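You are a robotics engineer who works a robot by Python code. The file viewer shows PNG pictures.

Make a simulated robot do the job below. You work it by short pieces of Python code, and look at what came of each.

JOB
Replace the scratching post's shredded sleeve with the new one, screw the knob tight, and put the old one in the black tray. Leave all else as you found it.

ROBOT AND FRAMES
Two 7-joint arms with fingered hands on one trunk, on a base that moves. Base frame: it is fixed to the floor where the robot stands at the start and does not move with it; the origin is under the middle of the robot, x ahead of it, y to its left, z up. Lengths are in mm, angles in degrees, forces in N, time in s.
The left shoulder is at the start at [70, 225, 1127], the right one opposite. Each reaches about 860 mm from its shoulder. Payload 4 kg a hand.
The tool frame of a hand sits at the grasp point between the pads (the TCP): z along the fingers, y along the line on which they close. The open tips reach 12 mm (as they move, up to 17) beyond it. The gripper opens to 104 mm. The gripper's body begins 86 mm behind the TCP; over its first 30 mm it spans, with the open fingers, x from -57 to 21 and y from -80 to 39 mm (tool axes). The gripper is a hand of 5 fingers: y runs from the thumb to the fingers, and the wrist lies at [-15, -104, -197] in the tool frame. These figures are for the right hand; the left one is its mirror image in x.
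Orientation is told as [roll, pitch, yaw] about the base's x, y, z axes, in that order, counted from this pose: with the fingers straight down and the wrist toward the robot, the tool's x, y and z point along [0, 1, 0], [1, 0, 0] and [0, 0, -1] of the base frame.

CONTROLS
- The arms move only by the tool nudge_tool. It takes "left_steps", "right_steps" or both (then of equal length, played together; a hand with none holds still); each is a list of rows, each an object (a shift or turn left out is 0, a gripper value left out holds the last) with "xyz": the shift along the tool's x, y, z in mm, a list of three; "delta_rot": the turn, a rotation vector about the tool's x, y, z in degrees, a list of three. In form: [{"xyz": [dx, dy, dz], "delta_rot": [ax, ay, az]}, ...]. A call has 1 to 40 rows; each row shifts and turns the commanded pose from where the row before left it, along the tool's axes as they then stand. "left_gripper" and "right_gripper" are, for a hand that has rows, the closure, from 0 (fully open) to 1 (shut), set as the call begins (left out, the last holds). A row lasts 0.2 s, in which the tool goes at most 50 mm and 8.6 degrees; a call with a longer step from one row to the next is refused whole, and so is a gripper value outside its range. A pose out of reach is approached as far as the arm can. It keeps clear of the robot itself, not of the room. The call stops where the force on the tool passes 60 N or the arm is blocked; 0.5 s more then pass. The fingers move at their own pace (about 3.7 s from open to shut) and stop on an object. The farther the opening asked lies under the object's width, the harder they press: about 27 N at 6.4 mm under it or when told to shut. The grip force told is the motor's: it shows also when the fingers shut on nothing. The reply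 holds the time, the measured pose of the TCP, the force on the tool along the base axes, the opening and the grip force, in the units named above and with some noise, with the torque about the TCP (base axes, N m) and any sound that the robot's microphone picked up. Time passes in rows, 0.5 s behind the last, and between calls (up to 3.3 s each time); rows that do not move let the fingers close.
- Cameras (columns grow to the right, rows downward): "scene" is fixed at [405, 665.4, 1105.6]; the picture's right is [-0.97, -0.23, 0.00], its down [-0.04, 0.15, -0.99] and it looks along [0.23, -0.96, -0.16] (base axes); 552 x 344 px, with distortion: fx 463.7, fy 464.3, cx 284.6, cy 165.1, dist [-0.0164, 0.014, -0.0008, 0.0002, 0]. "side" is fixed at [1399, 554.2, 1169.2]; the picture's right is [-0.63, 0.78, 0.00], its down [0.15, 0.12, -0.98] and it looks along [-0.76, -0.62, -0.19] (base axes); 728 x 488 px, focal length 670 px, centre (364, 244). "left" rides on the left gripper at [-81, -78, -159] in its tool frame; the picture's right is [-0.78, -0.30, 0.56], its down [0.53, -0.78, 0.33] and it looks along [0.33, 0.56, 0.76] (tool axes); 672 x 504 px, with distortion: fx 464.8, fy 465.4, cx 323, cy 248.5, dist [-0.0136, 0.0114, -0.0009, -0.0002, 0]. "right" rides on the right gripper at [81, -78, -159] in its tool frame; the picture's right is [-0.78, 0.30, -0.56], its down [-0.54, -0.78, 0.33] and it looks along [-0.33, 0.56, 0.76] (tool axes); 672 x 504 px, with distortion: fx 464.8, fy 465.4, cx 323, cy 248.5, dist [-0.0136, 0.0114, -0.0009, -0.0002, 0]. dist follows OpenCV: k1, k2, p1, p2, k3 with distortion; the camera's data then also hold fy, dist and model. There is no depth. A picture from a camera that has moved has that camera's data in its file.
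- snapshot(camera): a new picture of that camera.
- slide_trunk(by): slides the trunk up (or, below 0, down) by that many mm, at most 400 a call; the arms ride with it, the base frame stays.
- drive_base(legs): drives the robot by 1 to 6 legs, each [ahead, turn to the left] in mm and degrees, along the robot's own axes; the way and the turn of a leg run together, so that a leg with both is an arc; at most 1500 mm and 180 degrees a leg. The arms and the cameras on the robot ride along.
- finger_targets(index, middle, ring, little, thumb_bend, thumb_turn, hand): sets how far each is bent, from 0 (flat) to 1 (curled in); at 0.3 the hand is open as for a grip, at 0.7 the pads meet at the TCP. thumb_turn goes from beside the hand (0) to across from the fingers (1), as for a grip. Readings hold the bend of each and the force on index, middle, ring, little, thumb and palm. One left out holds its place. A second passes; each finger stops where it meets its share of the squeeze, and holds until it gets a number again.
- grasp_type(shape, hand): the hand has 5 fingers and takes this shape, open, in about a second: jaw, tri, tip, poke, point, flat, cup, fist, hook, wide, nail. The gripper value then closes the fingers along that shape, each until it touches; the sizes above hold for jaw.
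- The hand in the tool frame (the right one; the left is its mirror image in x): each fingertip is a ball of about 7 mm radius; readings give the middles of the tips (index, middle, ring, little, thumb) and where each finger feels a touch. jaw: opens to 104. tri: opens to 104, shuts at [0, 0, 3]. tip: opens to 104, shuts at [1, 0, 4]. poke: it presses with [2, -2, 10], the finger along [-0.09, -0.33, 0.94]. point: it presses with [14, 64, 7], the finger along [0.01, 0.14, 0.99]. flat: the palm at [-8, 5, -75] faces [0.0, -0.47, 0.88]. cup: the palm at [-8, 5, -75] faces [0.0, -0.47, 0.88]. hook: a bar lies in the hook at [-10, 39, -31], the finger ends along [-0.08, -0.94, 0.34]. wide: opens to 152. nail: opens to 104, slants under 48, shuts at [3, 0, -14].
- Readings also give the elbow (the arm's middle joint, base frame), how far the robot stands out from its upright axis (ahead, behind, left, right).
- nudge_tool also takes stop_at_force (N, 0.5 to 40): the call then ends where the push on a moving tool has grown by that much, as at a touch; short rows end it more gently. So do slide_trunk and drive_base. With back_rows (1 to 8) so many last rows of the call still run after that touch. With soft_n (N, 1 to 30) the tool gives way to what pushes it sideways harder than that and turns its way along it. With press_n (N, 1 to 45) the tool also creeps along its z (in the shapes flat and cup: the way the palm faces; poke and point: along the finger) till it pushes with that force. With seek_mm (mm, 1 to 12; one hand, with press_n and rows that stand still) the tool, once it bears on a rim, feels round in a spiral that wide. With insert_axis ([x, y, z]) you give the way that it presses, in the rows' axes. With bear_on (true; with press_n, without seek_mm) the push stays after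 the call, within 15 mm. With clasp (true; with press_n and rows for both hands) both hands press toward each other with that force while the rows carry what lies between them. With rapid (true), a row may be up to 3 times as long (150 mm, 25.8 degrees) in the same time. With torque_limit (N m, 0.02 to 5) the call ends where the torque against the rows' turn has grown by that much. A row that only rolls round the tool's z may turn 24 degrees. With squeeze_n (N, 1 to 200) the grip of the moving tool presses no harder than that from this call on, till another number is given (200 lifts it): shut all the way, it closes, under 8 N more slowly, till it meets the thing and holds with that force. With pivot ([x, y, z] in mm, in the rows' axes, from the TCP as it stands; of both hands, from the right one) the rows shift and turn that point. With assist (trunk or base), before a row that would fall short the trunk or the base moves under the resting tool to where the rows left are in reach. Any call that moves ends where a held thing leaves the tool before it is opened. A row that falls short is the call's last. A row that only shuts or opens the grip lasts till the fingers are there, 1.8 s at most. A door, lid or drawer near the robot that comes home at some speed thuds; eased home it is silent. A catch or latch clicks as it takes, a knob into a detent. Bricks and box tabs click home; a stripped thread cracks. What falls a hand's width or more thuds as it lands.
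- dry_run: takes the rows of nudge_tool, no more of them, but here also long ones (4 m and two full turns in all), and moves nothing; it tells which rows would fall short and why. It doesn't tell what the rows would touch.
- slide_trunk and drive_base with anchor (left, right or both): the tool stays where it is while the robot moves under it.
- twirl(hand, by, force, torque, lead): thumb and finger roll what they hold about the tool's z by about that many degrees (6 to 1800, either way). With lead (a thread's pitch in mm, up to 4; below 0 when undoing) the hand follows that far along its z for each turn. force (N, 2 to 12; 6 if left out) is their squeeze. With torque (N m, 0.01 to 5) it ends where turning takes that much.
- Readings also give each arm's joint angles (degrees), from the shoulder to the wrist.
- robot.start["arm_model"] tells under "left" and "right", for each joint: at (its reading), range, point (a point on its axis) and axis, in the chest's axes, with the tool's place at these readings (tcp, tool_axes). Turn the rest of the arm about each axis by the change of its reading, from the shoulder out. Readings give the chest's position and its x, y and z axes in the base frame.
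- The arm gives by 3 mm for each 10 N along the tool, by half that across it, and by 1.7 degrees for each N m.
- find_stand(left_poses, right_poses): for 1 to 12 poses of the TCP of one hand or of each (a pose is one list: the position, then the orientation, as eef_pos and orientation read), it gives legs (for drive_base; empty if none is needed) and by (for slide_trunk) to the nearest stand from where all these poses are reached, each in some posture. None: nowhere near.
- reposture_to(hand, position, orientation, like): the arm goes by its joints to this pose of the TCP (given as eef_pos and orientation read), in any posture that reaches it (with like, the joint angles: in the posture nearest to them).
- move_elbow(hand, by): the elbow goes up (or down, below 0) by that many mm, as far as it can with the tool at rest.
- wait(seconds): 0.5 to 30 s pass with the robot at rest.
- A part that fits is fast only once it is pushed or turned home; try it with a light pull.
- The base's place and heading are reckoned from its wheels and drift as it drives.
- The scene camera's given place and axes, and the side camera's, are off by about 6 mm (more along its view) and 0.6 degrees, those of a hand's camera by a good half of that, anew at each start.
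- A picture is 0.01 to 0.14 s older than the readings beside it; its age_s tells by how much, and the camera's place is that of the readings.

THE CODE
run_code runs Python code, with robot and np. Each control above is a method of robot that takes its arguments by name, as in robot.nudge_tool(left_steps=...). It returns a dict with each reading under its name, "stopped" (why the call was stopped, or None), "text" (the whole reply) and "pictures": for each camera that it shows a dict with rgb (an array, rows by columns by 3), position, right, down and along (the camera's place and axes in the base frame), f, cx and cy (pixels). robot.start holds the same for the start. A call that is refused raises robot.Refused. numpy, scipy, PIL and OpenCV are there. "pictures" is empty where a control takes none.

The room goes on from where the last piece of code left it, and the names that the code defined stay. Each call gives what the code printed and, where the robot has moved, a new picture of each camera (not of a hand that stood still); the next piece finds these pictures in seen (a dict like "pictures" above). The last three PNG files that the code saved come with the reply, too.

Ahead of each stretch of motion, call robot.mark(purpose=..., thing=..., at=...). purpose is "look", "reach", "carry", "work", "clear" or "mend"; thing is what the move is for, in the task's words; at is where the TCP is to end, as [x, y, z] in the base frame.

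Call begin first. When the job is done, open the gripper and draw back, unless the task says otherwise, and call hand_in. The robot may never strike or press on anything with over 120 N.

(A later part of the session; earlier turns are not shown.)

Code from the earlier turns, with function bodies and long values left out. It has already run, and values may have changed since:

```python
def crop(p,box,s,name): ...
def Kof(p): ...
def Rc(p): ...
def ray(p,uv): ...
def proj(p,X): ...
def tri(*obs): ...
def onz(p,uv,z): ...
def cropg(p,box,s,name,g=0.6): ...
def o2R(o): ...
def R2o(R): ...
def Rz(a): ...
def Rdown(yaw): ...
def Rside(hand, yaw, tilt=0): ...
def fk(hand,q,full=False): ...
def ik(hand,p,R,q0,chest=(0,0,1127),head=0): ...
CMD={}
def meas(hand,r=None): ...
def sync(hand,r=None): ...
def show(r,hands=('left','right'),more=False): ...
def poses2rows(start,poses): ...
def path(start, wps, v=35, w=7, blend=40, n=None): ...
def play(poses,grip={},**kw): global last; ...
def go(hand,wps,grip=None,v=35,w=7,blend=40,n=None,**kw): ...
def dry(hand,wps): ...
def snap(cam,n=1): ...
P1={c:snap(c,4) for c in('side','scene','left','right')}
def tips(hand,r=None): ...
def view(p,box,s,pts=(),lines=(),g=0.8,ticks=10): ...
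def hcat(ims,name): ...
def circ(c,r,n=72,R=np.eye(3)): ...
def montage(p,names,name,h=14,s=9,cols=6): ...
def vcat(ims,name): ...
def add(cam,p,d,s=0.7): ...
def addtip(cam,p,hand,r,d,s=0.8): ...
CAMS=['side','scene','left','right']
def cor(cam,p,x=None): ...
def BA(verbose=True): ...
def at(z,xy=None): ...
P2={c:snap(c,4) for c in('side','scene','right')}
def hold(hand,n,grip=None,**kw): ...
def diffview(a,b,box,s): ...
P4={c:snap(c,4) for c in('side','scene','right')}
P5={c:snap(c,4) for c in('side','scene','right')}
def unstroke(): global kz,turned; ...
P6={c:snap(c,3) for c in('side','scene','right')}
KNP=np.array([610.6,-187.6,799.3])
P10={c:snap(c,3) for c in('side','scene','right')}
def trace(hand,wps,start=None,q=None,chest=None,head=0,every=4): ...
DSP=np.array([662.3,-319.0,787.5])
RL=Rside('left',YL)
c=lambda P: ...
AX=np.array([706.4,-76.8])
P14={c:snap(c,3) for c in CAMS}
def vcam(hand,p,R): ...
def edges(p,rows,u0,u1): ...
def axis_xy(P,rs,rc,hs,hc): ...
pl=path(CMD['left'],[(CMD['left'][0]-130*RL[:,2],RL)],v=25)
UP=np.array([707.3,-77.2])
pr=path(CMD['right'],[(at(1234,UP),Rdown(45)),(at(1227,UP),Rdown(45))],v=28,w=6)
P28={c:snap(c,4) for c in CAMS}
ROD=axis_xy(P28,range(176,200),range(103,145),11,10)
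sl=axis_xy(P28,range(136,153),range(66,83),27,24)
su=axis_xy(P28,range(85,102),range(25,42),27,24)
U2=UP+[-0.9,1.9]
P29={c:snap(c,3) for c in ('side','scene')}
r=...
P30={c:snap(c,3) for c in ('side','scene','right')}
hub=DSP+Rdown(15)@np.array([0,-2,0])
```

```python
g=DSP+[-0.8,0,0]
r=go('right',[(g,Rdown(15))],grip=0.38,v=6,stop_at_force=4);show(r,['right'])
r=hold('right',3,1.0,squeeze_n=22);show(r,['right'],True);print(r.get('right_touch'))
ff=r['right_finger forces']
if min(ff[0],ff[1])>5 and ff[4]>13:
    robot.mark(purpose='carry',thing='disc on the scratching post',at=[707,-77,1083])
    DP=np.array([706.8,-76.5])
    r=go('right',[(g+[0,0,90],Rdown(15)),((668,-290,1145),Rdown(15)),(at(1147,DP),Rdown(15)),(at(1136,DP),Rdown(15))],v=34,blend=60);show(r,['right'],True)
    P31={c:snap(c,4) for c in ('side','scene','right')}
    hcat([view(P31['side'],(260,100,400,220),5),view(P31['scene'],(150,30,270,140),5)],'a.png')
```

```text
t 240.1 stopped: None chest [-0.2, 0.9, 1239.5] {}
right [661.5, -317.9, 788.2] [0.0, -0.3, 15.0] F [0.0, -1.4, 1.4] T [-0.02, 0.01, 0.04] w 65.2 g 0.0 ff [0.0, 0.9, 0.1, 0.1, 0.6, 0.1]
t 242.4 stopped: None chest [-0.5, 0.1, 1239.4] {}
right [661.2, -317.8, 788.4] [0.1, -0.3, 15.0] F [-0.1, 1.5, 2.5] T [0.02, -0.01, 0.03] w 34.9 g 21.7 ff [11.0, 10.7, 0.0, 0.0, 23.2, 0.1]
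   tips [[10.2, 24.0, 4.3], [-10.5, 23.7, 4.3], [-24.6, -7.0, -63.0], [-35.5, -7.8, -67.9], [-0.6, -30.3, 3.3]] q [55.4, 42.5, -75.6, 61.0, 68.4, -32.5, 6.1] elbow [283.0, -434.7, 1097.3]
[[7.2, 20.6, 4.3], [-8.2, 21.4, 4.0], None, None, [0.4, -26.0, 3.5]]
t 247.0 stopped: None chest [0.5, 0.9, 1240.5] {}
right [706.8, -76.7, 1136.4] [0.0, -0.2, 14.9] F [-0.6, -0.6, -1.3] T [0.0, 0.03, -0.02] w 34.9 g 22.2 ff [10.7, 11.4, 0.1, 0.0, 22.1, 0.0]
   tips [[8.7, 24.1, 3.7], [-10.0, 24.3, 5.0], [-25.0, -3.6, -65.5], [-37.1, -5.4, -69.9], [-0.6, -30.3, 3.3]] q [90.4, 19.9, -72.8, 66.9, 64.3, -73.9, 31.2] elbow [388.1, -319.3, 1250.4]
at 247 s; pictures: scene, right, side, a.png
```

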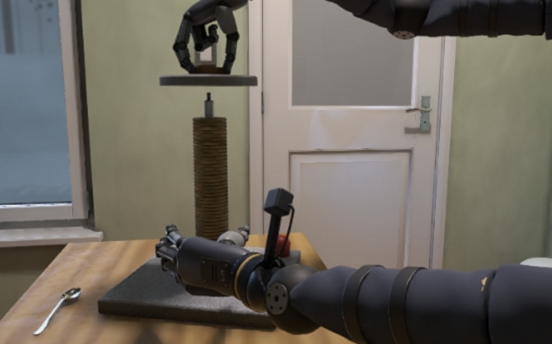

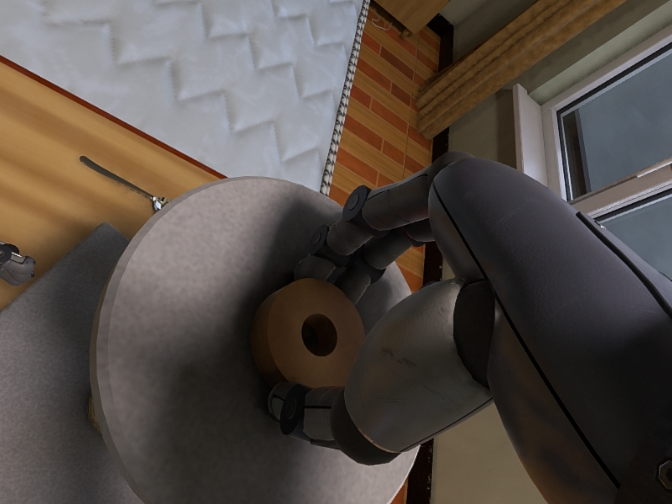

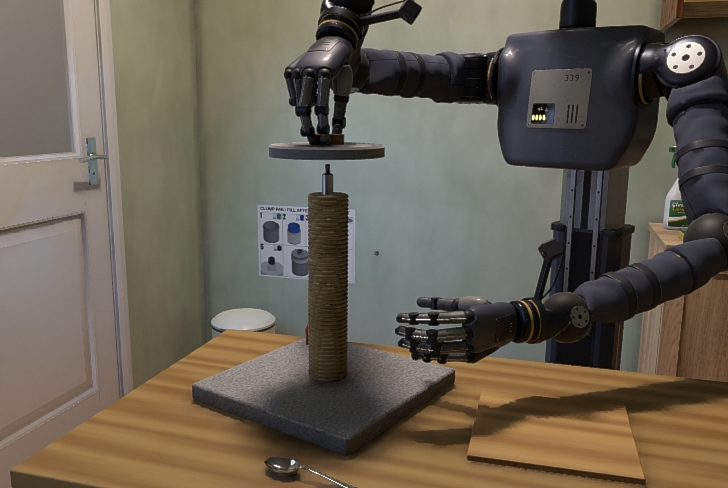

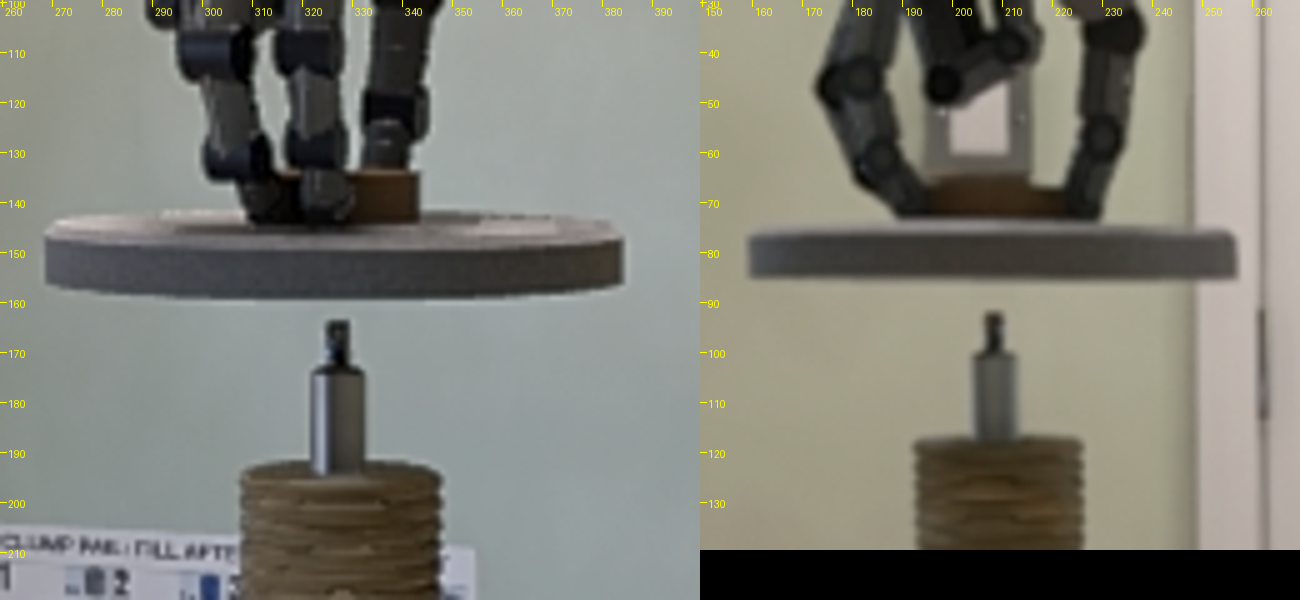

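```python
ROD=axis_xy(P31,range(176,189),range(103,114),11,10)
d0=axis_xy(P1,range(186,193),range(112,117),63,54)
d1=axis_xy(P31,range(148,155),range(77,83),63,54)
off=ROD-d1;print(off,ROD-d0)
if np.linalg.norm(off)<3:
    D2=DP+0.9*off
    ps=path(CMD['right'],[(at(1127,D2),Rdown(15)),(at(1087,D2),Rdown(15))],v=4)+[(at(z,D2),Rdown(15)) for z in (1085.5,1084,1082.5,1081,1079.5,1078)]
    r=play({'right':ps},stop_at_force=4.5);show(r,['right'],True)
    P32={c:snap(c,3) for c in ('side','scene','right')}
    hcat([view(P10['side'],(290,130,390,215),5),view(P32['side'],(290,130,390,215),5),view(P32['right'],(200,240,380,440),2.5,ticks=20)],'a.png')
```

```text
px [327.05, 182.0] 11.2 [208.5, 108.0] 8.5 xy [705.73, -76.11]
px [326.91, 189.0] 114.7 [211.19, 114.0] 103.3 xy [702.49, -79.36]
px [326.35, 151.0] 115.7 [210.99, 79.5] 103.5 xy [702.09, -80.58]
[3.6 4.5] [3.2 3.3]
at 247 s; pictures: none, as the robot has not moved
```

```python
D2=DP+[0.7,1.2]
ps=path(CMD['right'],[(at(1127,D2),Rdown(15)),(at(1087,D2),Rdown(15))],v=4)+[(at(z,D2),Rdown(15)) for z in (1085.5,1084,1082.5,1081,1079.5,1078)]
r=play({'right':ps},stop_at_force=4.5);show(r,['right'],True)
P32={c:snap(c,3) for c in ('side','scene','right')}
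hcat([view(P10['side'],(290,130,390,215),5),view(P32['side'],(290,130,390,215),5),view(P32['right'],(200,240,380,440),2.5,ticks=20)],'a.png')
```

```text
t 251.7 stopped: stopped in row 21 (right hand): the force on the tool changed by as much as was asked; the commanded pose now lies on the row's line, as far along as the tool got chest [0.3, 0.0, 1240.8] {}
right [706.8, -76.8, 1082.7] [0.0, -0.3, 14.9] F [0.3, -0.3, -0.3] T [-0.01, -0.02, -0.05] w 34.3 g 21.9 ff [12.8, 12.4, 0.0, 0.1, 22.5, 0.1]
   tips [[8.7, 24.1, 3.7], [-8.6, 24.3, 4.0], [-25.0, -3.6, -65.5], [-37.1, -5.4, -69.9], [-0.3, -29.9, 2.4]] q [85.9, 20.8, -75.0, 68.6, 61.6, -69.3, 33.2] elbow [384.0, -322.6, 1223.5]
at 252 s; pictures: scene, right, side, a.png
```

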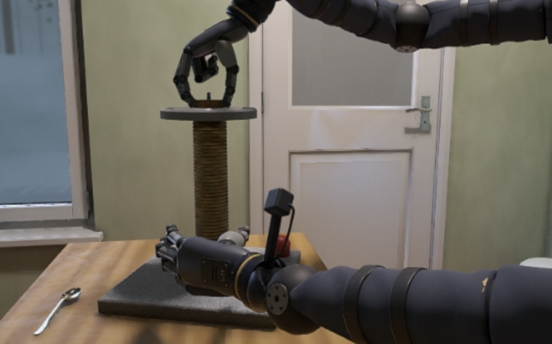

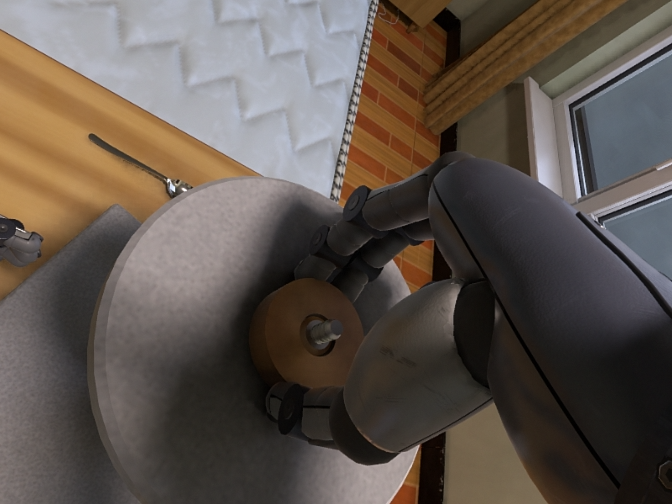

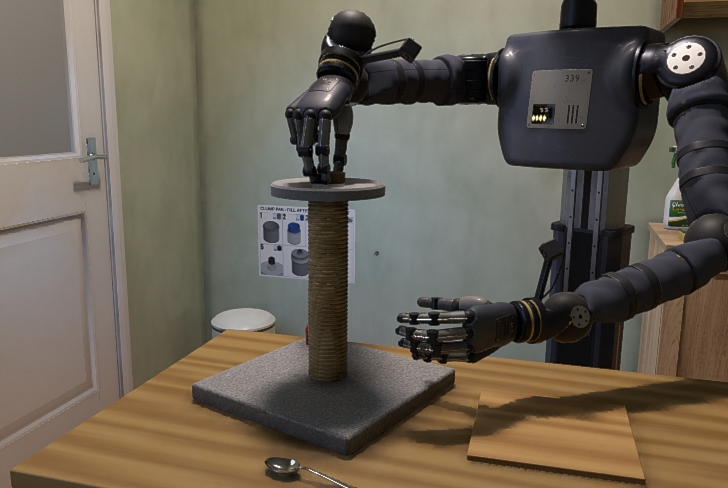

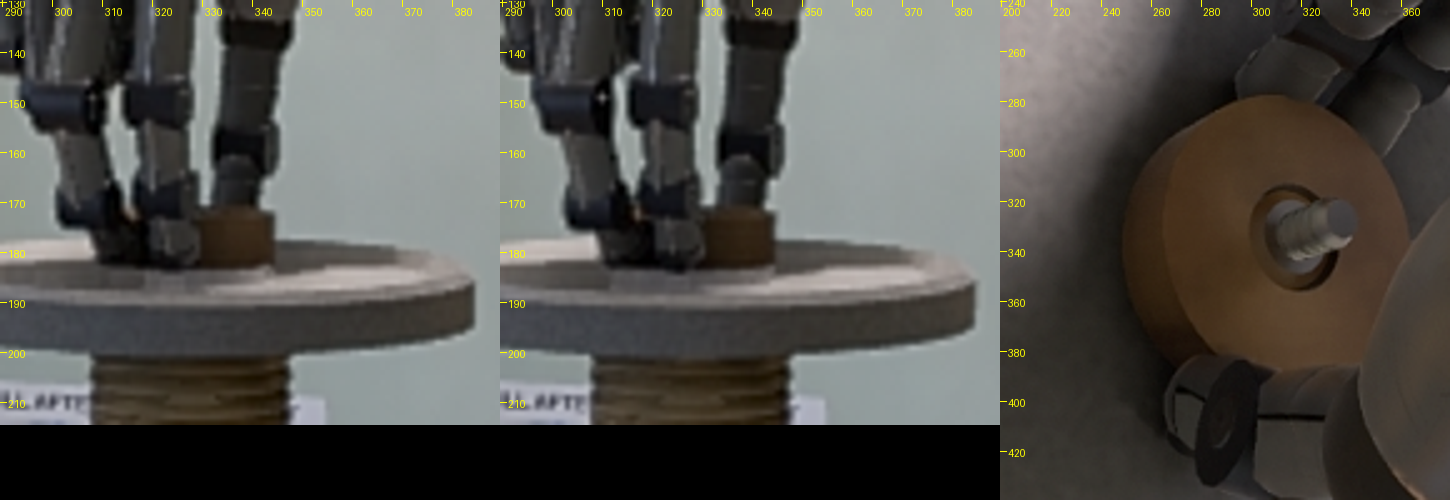

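```python
robot.mark(purpose='clear',thing='disc on the scratching post',at=[706,-77,1128])
p,R=CMD['right']
r=play({'right':[(p+[0,0,.5],R)]*4},{'right':0.42});show(r,['right'])
robot.mark(purpose='reach',thing='knob',at=KNP.tolist())
r=go('right',[(at(1135),Rdown(15)),((595,-212,1125),Rdown(10)),((595,-210,960),Rdown(10)),(KNP+[0,0,85],Rdown(10)),(KNP+[0,0,42],Rdown(10))],v=40,blend=40);show(r,['right'],True)
P33={c:snap(c,3) for c in ('side','scene','right')}
k=KNP.copy();ln=[circ(at(783.3,k),19.3),circ(at(806,k),19.5)]
hcat([view(cor('right',P33['right']),(200,240,380,440),4,tips('right'),ln,ticks=20),view(P33['side'],(260,140,400,220),5)],'a.png')
```

```text
t 253.9 stopped: None chest [0.3, 0.0, 1240.8] {}
right [706.8, -74.8, 1083.7] [0.0, -0.2, 14.9] F [-0.4, 0.1, -0.6] T [0.03, -0.01, 0.02] w 59.6 g 0.0 ff [0.1, 0.1, 0.1, 0.0, 0.0, 0.0]
t 257.4 stopped: None chest [0.5, 0.1, 1240.9] {}
right [609.5, -186.4, 841.8] [0.1, 0.1, 10.1] F [-0.1, 0.5, -0.7] T [0.02, 0.0, 0.02] w 60.0 g 0.0 ff [0.0, 0.0, 0.0, 0.0, 0.1, 0.0]
   tips [[9.5, 36.9, 4.2], [-8.2, 36.5, 3.0], [-24.5, -6.8, -56.4], [-36.5, -8.1, -62.6], [-0.3, -38.3, 3.1]] q [59.6, 41.9, -81.5, 89.0, 39.2, -50.6, 50.8] elbow [292.7, -432.1, 1115.0]
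at 257 s; pictures: scene, right, side, a.png
```

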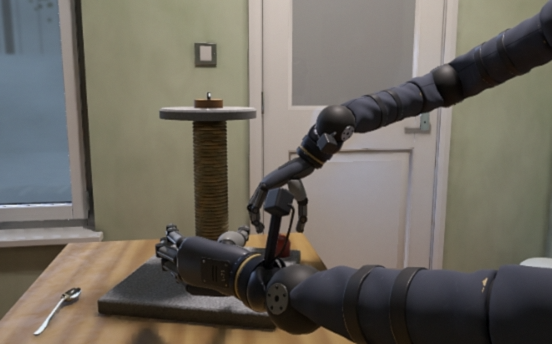

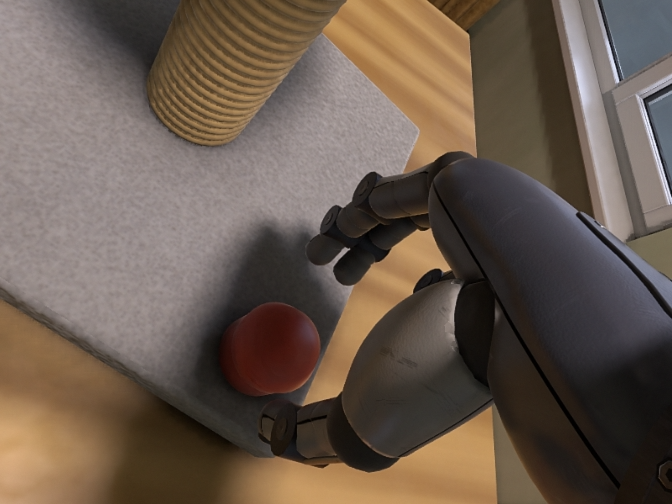

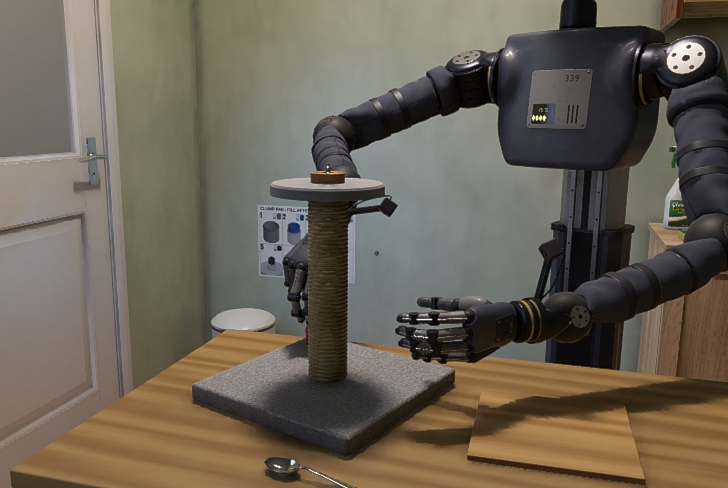

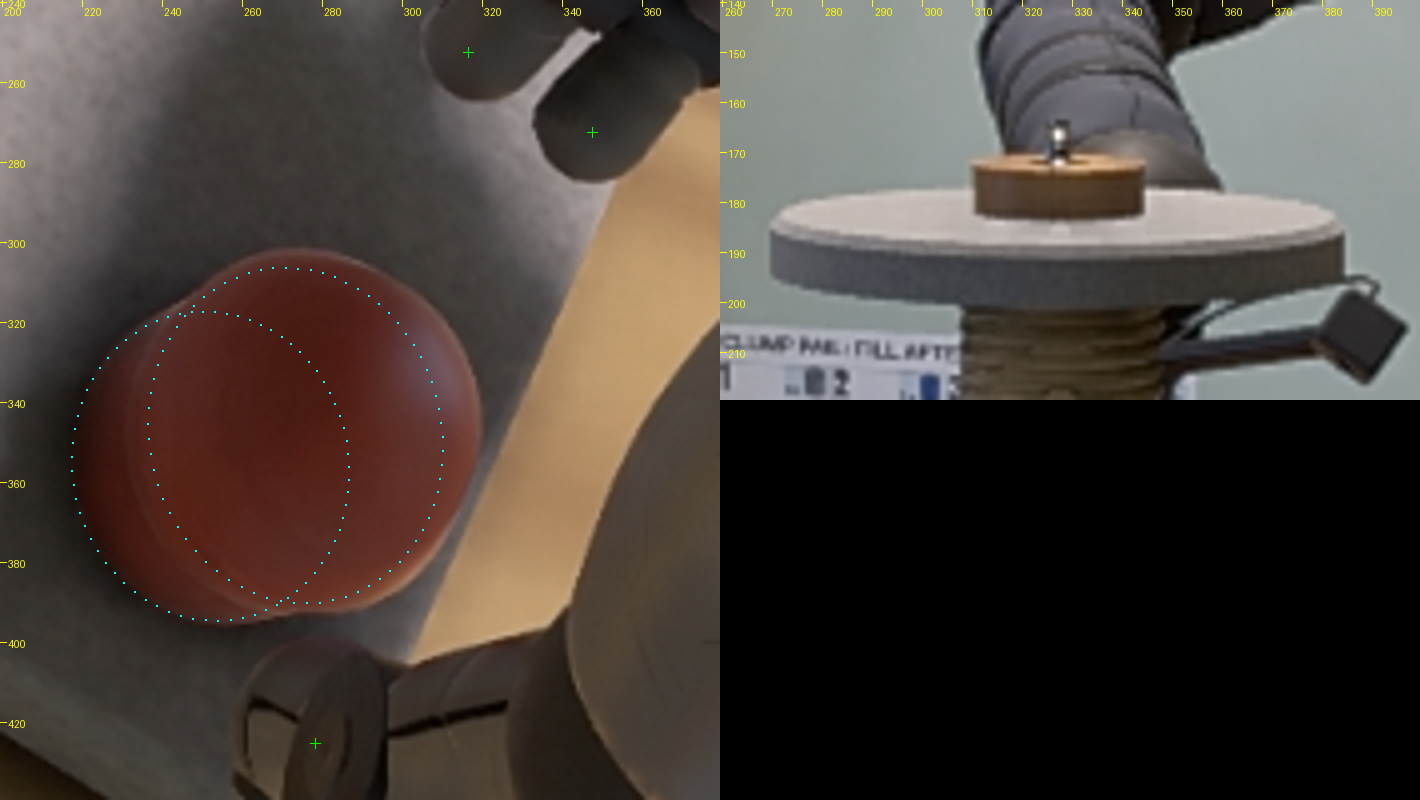

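```python
g=KNP+[0.3,-0.3,0]
r=go('right',[(g,Rdown(10))],v=12,grip=0.48);show(r,['right'])
r=hold('right',3,1.0,squeeze_n=16);show(r,['right'],True);print(r.get('right_touch'))
ff=r['right_finger forces']
if min(ff[0],ff[1])>3.5 and ff[4]>9:
    robot.mark(purpose='carry',thing='knob',at=[706,-77,1106])
    KP=np.array([706.3,-77.2])
    r=go('right',[(g+[0,0,60],Rdown(10)),((597,-210,960),Rdown(12)),((597,-210,1135),Rdown(28)),(at(1135,KP),Rdown(64)),(at(1119,KP),Rdown(64))],v=38,w=7,blend=50);show(r,['right'],True)
    P34={c:snap(c,4) for c in ('side','scene','right')}
    ln=[circ(at(z,ROD),19.3,48) for z in (1103,1126)]
    hcat([view(cor('side',P34['side']),(302,120,352,190),9,(),ln,ticks=5),view(cor('scene',P34['scene']),(183,52,233,115),9,(),ln,ticks=5),view(P34['right'],(200,250,385,440),3)],'a.png')
```

```text
t 258.8 stopped: None chest [0.6, 0.1, 1240.9] {}
right [610.4, -185.1, 800.0] [0.1, 0.1, 10.1] F [-0.2, 0.2, -0.2] T [0.0, 0.01, 0.02] w 53.2 g 0.1 ff [0.0, 0.0, 0.0, 0.0, 0.1, 0.0]
t 260.9 stopped: None chest [0.5, 0.0, 1240.9] {}
right [610.5, -185.3, 800.2] [0.1, 0.1, 10.1] F [-0.5, 0.7, 0.0] T [0.03, 0.04, 0.0] w 32.2 g 13.6 ff [5.3, 6.3, 0.1, 0.0, 11.7, 0.0]
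   tips [[8.8, 21.5, 3.8], [-9.5, 23.2, 4.0], [-24.0, -7.5, -63.7], [-36.6, -7.7, -67.6], [-0.2, -24.9, 3.0]] q [55.7, 39.5, -81.7, 83.8, 35.8, -46.2, 51.2] elbow [290.8, -421.9, 1092.2]
[[6.4, 17.2, 4.1], [-6.4, 18.7, 4.0], None, None, [0.4, -19.8, 3.1]]
t 264.9 stopped: None chest [0.6, 0.4, 1240.6] {}
right [706.1, -75.7, 1119.0] [0.3, 0.1, 64.2] F [-0.6, 0.1, 0.5] T [-0.05, 0.0, 0.01] w 30.5 g 15.3 ff [7.3, 8.2, 0.1, 0.0, 15.2, 0.0]
   tips [[8.8, 21.5, 3.8], [-9.5, 23.2, 4.0], [-24.6, -4.0, -65.9], [-37.2, -5.7, -70.6], [-0.2, -24.9, 3.0]] q [88.8, 14.4, -65.7, 42.7, 93.9, -76.0, -38.3] elbow [395.6, -288.9, 1241.9]
at 265 s; pictures: scene, right, side, a.png
```

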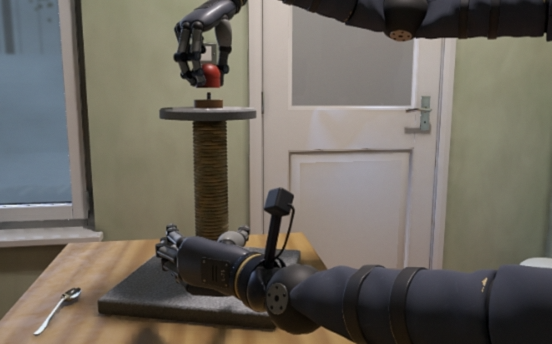

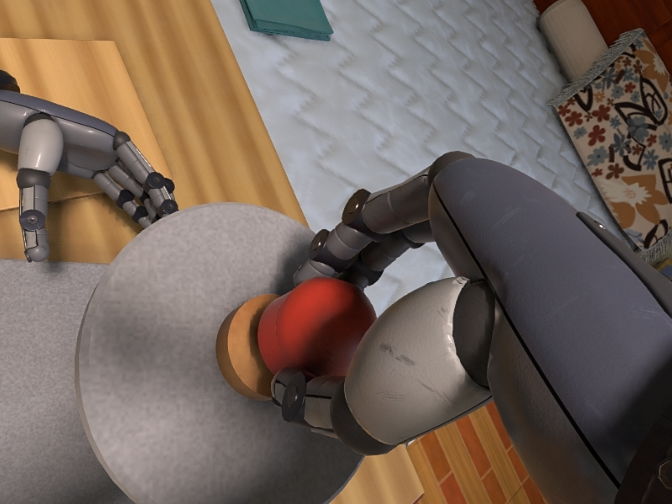

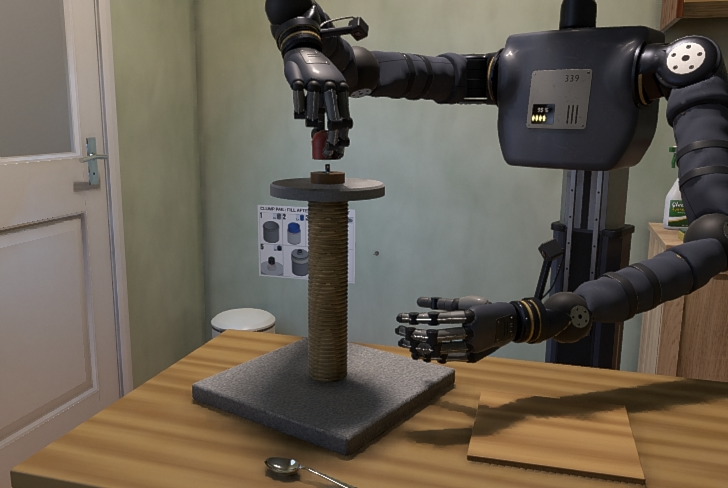

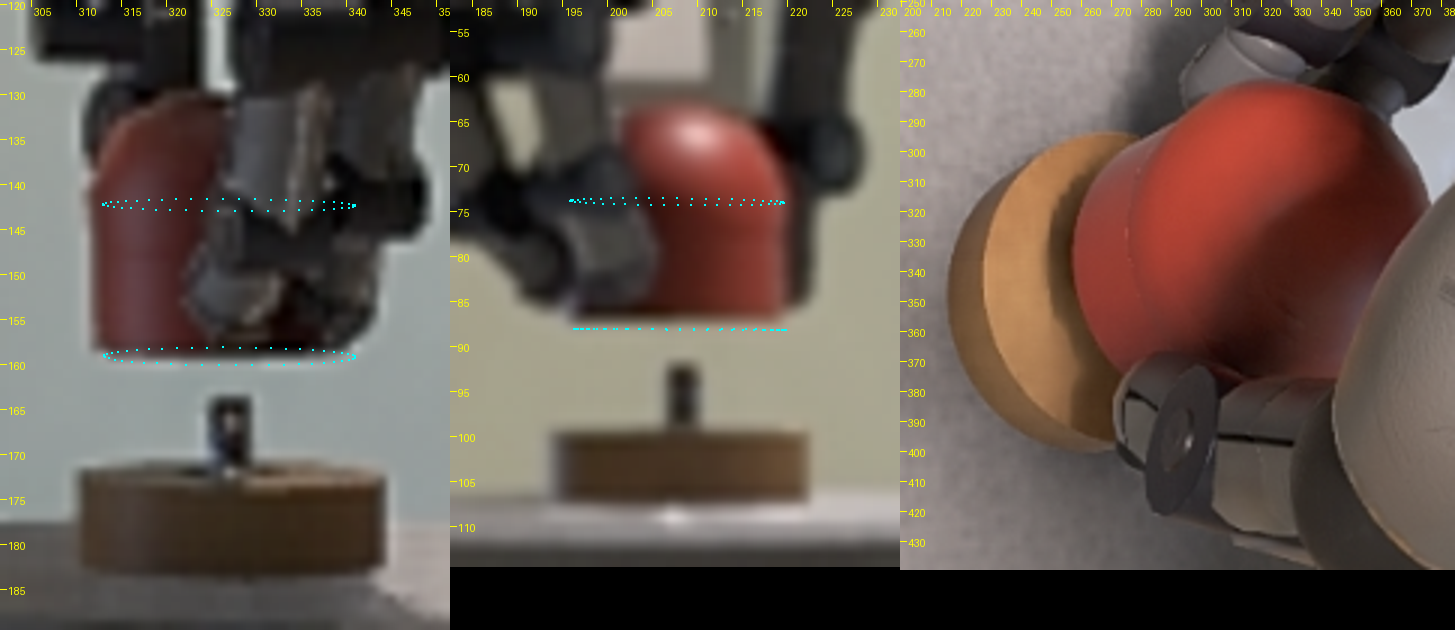

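```python
def ledge(p,rows,u0,u1):
    o=[]
    for v in rows:
        a=p['rgb'][v,u0:u1,1].astype(float);d=np.abs(a-a[:2].mean());th=d.max()/2;j=np.argmax(d>th);o.append(u0+j-1+(th-d[j-1])/(d[j]-d[j-1]))
    return round(np.mean(o),2)
print(ledge(P2['side'],range(162,169),307,316),ledge(P5['side'],range(160,167),307,316),ledge(P34['side'],range(150,157),306,315))
K2=KP+[-0.8,1.5]
ps=path(CMD['right'],[(at(1115,K2),Rdown(64)),(at(1100,K2),Rdown(64))],v=1.3)
r=play({'right':ps},stop_at_force=3);show(r,['right'],True)
P35={c:snap(c,4) for c in ('side','scene','right')}
hcat([view(P35['side'],(302,120,352,190),9,ticks=5),view(P35['scene'],(183,52,233,115),9,ticks=5),view(P35['right'],(200,250,385,440),3)],'a.png')
```

```text
312.94 312.96 311.75
t 267.6 stopped: stopped in row 11 (right hand): the force on the tool changed by as much as was asked; the commanded pose now lies on the row's line, as far along as the tool got chest [0.3, -0.1, 1240.6] {}
right [705.6, -75.4, 1110.9] [0.3, 0.2, 64.1] F [-0.5, -1.3, 0.6] T [-0.07, -0.01, 0.02] w 30.5 g 16.0 ff [7.2, 8.2, 0.0, 0.1, 15.8, 0.0]
   tips [[8.8, 21.5, 3.8], [-9.5, 23.2, 4.0], [-24.6, -4.0, -65.9], [-37.2, -5.7, -70.6], [-0.2, -24.9, 3.0]] q [87.9, 14.4, -65.6, 43.2, 93.4, -75.3, -38.1] elbow [394.2, -291.1, 1232.7]
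at 268 s; pictures: scene, right, side, a.png
```

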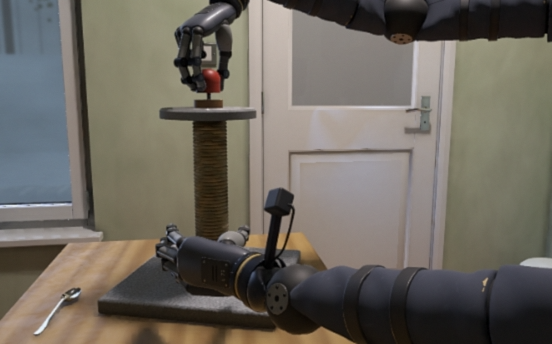

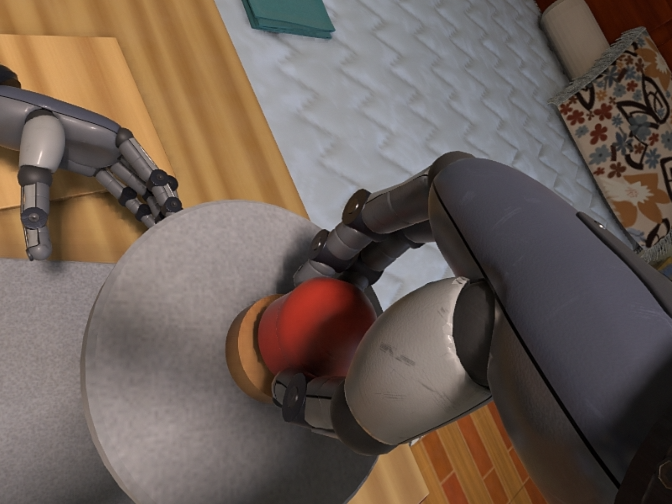

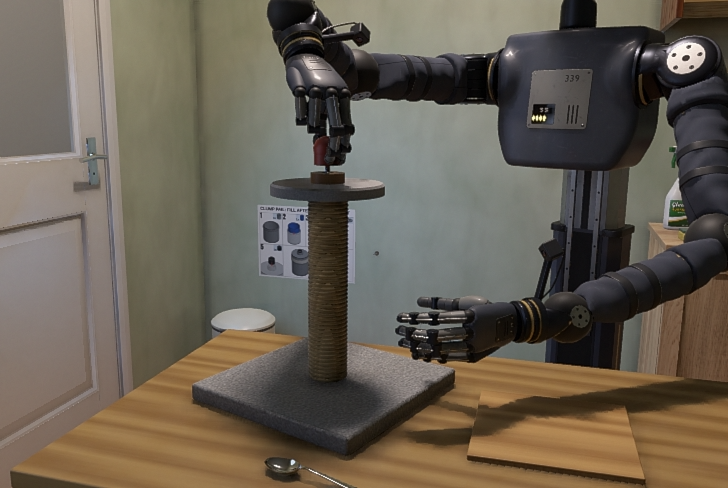

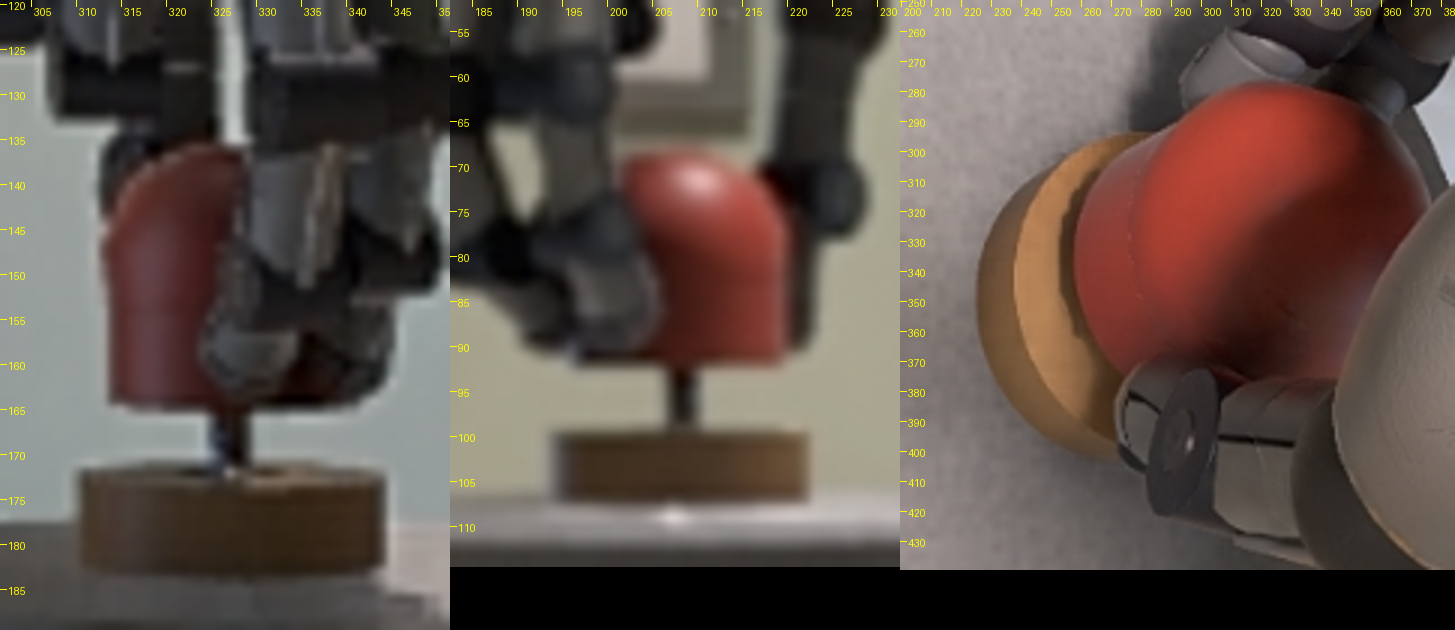

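```python
def redge(p,rows,u0,u1):
    o=[]
    for v in rows:
        a=p['rgb'][v,u0:u1].astype(float);a=(a[:,0]-a[:,1])[::-1];d=a-a[:2].mean();th=d.max()/2;j=np.argmax(d>th);o.append(u1-1-(j-1+(th-d[j-1])/(d[j]-d[j-1])))
    return round(np.mean(o),2)
print('side',ledge(P5['side'],range(160,167),307,316),ledge(P6['side'],range(158,165),307,316),ledge(P35['side'],range(156,163),307,317))
print('scene',redge(P4['scene'],range(88,93),212,226),redge(P5['scene'],range(87,92),212,226),redge(P6['scene'],range(85,90),212,226),redge(P34['scene'],range(78,83),212,226),redge(P35['scene'],range(83,88),212,226))
print(r['text'][:400])
```

```text
side 312.96 313.0 313.62
scene 220.65 220.68 220.87 219.65 219.88
clock: 267.6
left_eef_pos: [660.9, 45.0, 897.3]
left_orientation: [-90.3, -0.1, 20.1]
left_contact_force: [0.9, -0.2, -0.1]
left_wrist_torque: [0.01, 0.02, 0.02]
left_width: 90.1
left_gripper_force: 0.0
left_shape: jaw
left_bend: [0.36, 0.36, 0.36, 0.37, 0.35, 0.98]
left_finger forces: [0.0, 0.0, 0.0, 0.0, 0.0, 0.1]
left_fingertips: [[-5.2, 51.4, 4.2], [11.1, 50.9, 3.9], [28.1, 51.5, 1.2], [42.8,
at 268 s; pictures: none, as the robot has not moved
```

```python
p,R=CMD['right'];K3=p[:2]+[-0.4,-1.3]
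ps=[(at(p[2],(p[:2]+K3)/2),R),(at(p[2],K3),R)]+[(at(p[2]-z,K3),R) for z in np.arange(0.5,10.6,1.0)]
r=play({'right':ps},stop_at_force=3.5);show(r,['right'],True)
P36={c:snap(c,4) for c in ('side','scene','right')}
print(ledge(P36['side'],range(157,164),307,317),redge(P36['scene'],range(85,90),212,226))
hcat([view(P36['side'],(302,120,352,190),9,ticks=5),view(P36['scene'],(183,52,233,115),9,ticks=5),view(P36['right'],(200,250,385,440),3)],'a.png')
```

```text
t 270.5 stopped: stopped in row 12 (right hand): the force on the tool changed by as much as was asked; the commanded pose now lies on the row's line, as far along as the tool got chest [0.3, -0.1, 1240.6] {}
right [704.9, -76.5, 1104.4] [0.3, 0.0, 64.1] F [-0.2, -1.7, 1.0] T [0.01, -0.01, -0.02] w 30.4 g 16.3 ff [7.0, 8.4, 0.0, 0.1, 15.8, 0.0]
   tips [[8.8, 21.5, 3.8], [-9.5, 23.2, 4.0], [-24.6, -4.0, -65.9], [-37.2, -5.7, -70.6], [-0.2, -24.9, 3.0]] q [87.1, 14.9, -65.5, 44.1, 93.2, -74.8, -38.0] elbow [394.1, -288.6, 1228.9]
312.97 220.71
at 270 s; pictures: scene, right, side, a.png
```

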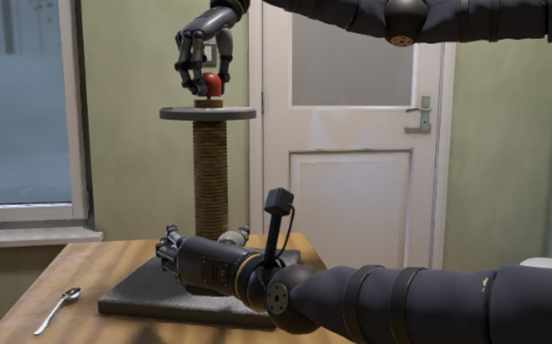

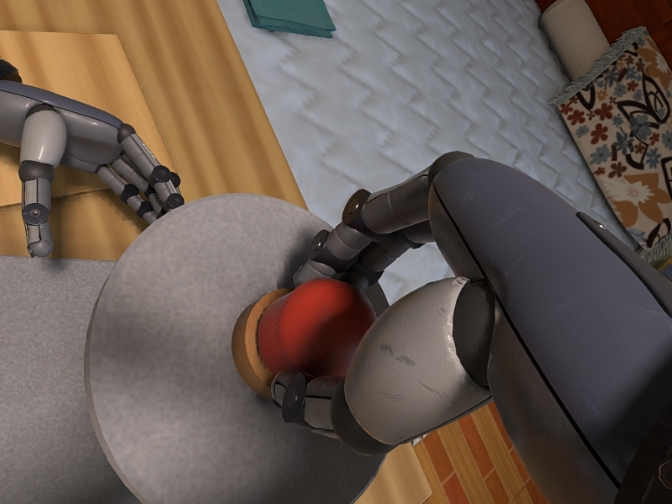

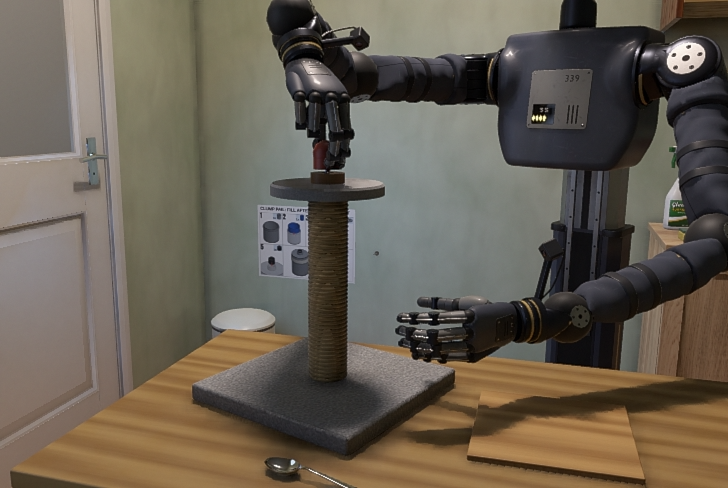

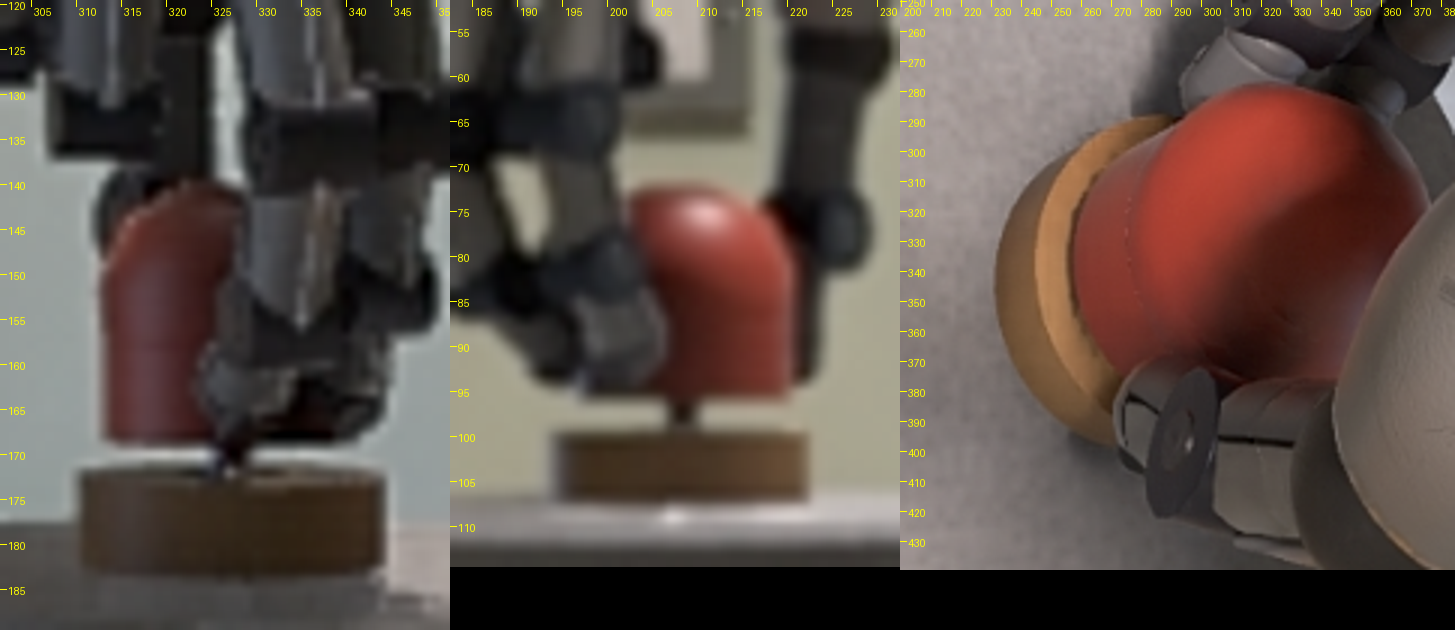

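```python
robot.mark(purpose='work',thing='knob',at=[706,-77,1100])
A=np.array([706.3,-77.9]);off=np.array([-1.8,-0.5,0])
ys=[R2o(R)[2] for _,R in path((at(0),Rdown(64)),[(at(0),Rdown(-42))],w=10)]
ps=[(at(1102.6,A)-Rdown(64)@off,Rdown(64))]+[(at(1102.4-0.4*(64-y)/106,A)-Rdown(y)@off,Rdown(y)) for y in ys]
r=play({'right':ps},torque_limit=0.3);show(r,['right'])
tin=106;kz=1105.0;AX=np.array([706.3,-77.6])
def instroke(lim=0.25,w=16,sq=15):
    global kz,tin
    a=path(CMD['right'],[(at(kz),Rdown(66))],w=18);a=[(at(kz-1),CMD['right'][1])]+[(at(kz),R) for _,R in a]
    r=play({'right':a},{'right':0.56})
    r=hold('right',1,1.0,squeeze_n=sq)
    a=path((at(kz-1),Rdown(66)),[(at(kz-1.5),Rdown(-42))],w=w)
    r=play({'right':a},torque_limit=lim);show(r,['right'])
    kz-=0.37;tin+=66-r['right_orientation'][2];print('in',tin)
    return r
ims=[view(P36['scene'],(188,62,230,115),7),view(snap('scene',2),(188,62,230,115),7)]
if not r['stopped']:
    for i in range(2):
        r=instroke();ims.append(view(snap('scene',2),(188,62,230,115),7))
        if r['stopped']:break
hcat(ims,'a.png')
```

```text
t 273.8 stopped: None chest [0.3, 0.2, 1243.1] {}
right [707.9, -76.9, 1102.8] [0.2, -0.4, -42.1] F [0.0, -1.2, 3.7] T [-0.02, 0.02, 0.05] w 30.4 g 16.6 ff [8.4, 9.6, 0.0, 0.1, 15.2, 0.0]
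t 280.3 stopped: None chest [-0.0, -0.4, 1239.3] {}
right [707.2, -76.5, 1105.2] [0.0, -0.2, -41.9] F [-0.5, -2.3, 0.0] T [-0.02, 0.01, 0.02] w 31.9 g 14.9 ff [7.5, 7.8, 0.0, 0.0, 14.0, 0.0]
in 213.9
t 287.7 stopped: None chest [0.3, -0.9, 1242.5] {}
right [706.3, -78.3, 1103.5] [0.1, -0.2, -42.0] F [-1.3, -2.1, -0.6] T [-0.04, -0.04, 0.03] w 32.0 g 14.9 ff [7.6, 7.2, 0.0, 0.0, 13.9, 0.1]
in 321.9
at 288 s; pictures: scene, right, side, a.png
```

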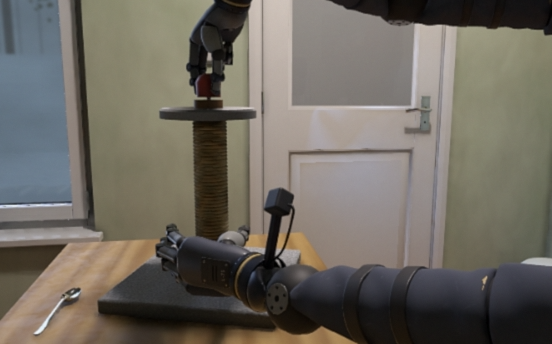

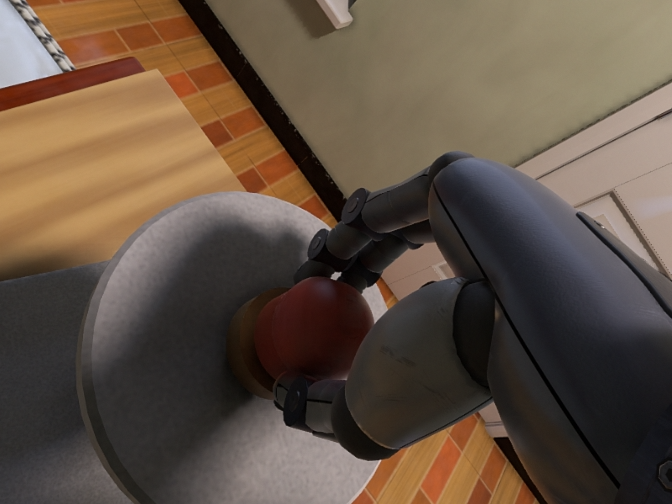

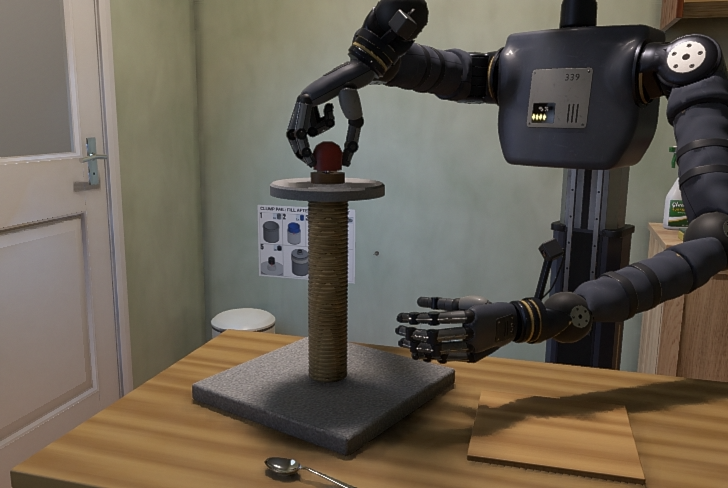

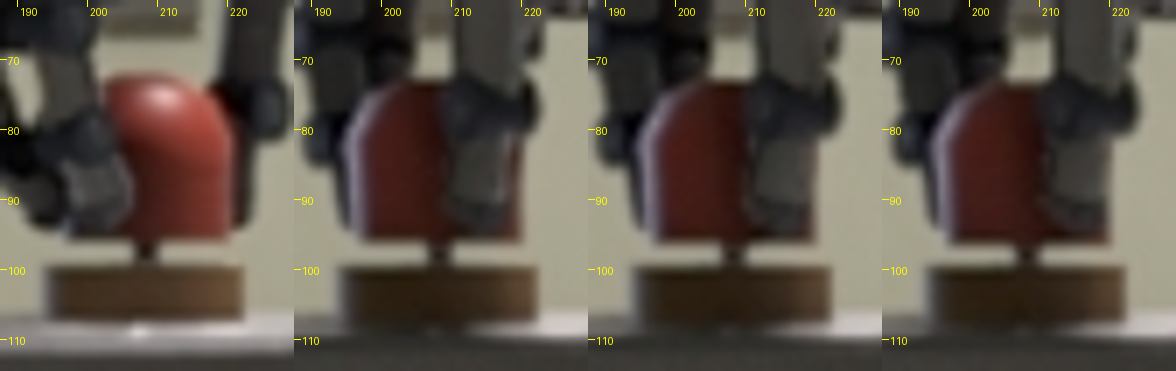

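```python
def gap(p):
    a=p['rgb'][:,:,1].astype(float);bg=a[95:99,184:190].mean();c=a[92:104,199:205].mean(1)
    dk=np.where(np.arange(92,104)<98,c[0],c[-1]);return round(float(((c-dk)/(bg-dk)).sum()*1.62),2)
print('now',gap(snap('scene',3)),'start',gap(P36['scene']),'tight at first',gap(P2['scene']))
AX=np.array([706.1,-78.1])
ims=[]
for i in range(7):
    r=instroke();p=snap('scene',3);print('gap',gap(p));ims.append(view(p,(190,70,228,112),5))
    if r['stopped']:break
hcat(ims,'a.png')
```

```text
now 4.33 start 4.95 tight at first -0.21
t 295.1 stopped: None chest [-1.0, -1.4, 1242.6] {}
right [707.0, -77.8, 1103.5] [-0.1, -0.3, -42.0] F [-0.9, -2.0, 2.0] T [-0.03, -0.02, 0.04] w 31.7 g 10.5 ff [5.8, 4.9, 0.1, 0.0, 9.7, 0.1]
in 429.9
gap 4.04
t 302.7 stopped: None chest [1.0, 0.4, 1239.3] {}
right [707.3, -76.7, 1102.8] [-0.1, 0.0, -42.1] F [2.5, 0.6, 1.1] T [0.01, -0.02, 0.04] w 30.9 g 14.3 ff [7.1, 8.0, 0.0, 0.0, 13.8, 0.0]
in 538.0
gap 3.24
t 309.3 stopped: None chest [-0.8, 1.4, 1240.8] {}
right [706.3, -76.9, 1102.7] [0.3, -0.3, -42.2] F [-0.9, 0.1, 0.7] T [-0.01, 0.03, 0.06] w 31.1 g 15.2 ff [6.0, 7.0, 0.0, 0.1, 13.9, 0.0]
in 646.2
gap 2.94
t 316.2 stopped: None chest [-0.4, 1.5, 1240.1] {}
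right [706.2, -77.6, 1102.5] [0.3, -0.2, -42.3] F [0.5, 2.8, 0.4] T [-0.02, -0.01, 0.02] w 31.2 g 15.4 ff [6.7, 6.8, 0.1, 0.0, 14.1, 0.0]
in 754.5
gap 2.61
t 323.2 stopped: None chest [0.2, -0.6, 1240.3] {}
right [705.9, -76.8, 1101.8] [0.4, -0.2, -41.9] F [-2.8, -0.2, 0.9] T [0.02, 0.06, 0.02] w 32.2 g 14.7 ff [6.2, 6.9, 0.0, 0.0, 13.8, 0.0]
in 862.4
gap 2.11
t 330.0 stopped: None chest [-0.6, 0.6, 1239.8] {}
right [705.3, -76.1, 1101.1] [0.0, 0.1, -42.2] F [-0.4, 0.4, 2.5] T [0.01, 0.01, 0.05] w 32.0 g 14.5 ff [6.5, 7.3, 0.1, 0.0, 13.5, 0.0]
in 970.6
gap 0.18
t 337.2 stopped: None chest [-0.6, 0.3, 1239.7] {}
right [705.9, -77.3, 1101.3] [-0.2, -0.3, -42.0] F [-0.1, 0.9, 1.0] T [-0.03, -0.02, 0.03] w 32.2 g 14.7 ff [5.9, 7.2, 0.0, 0.1, 13.5, 0.1]
in 1078.6
gap 0.09
at 337 s; pictures: scene, side, a.png
```

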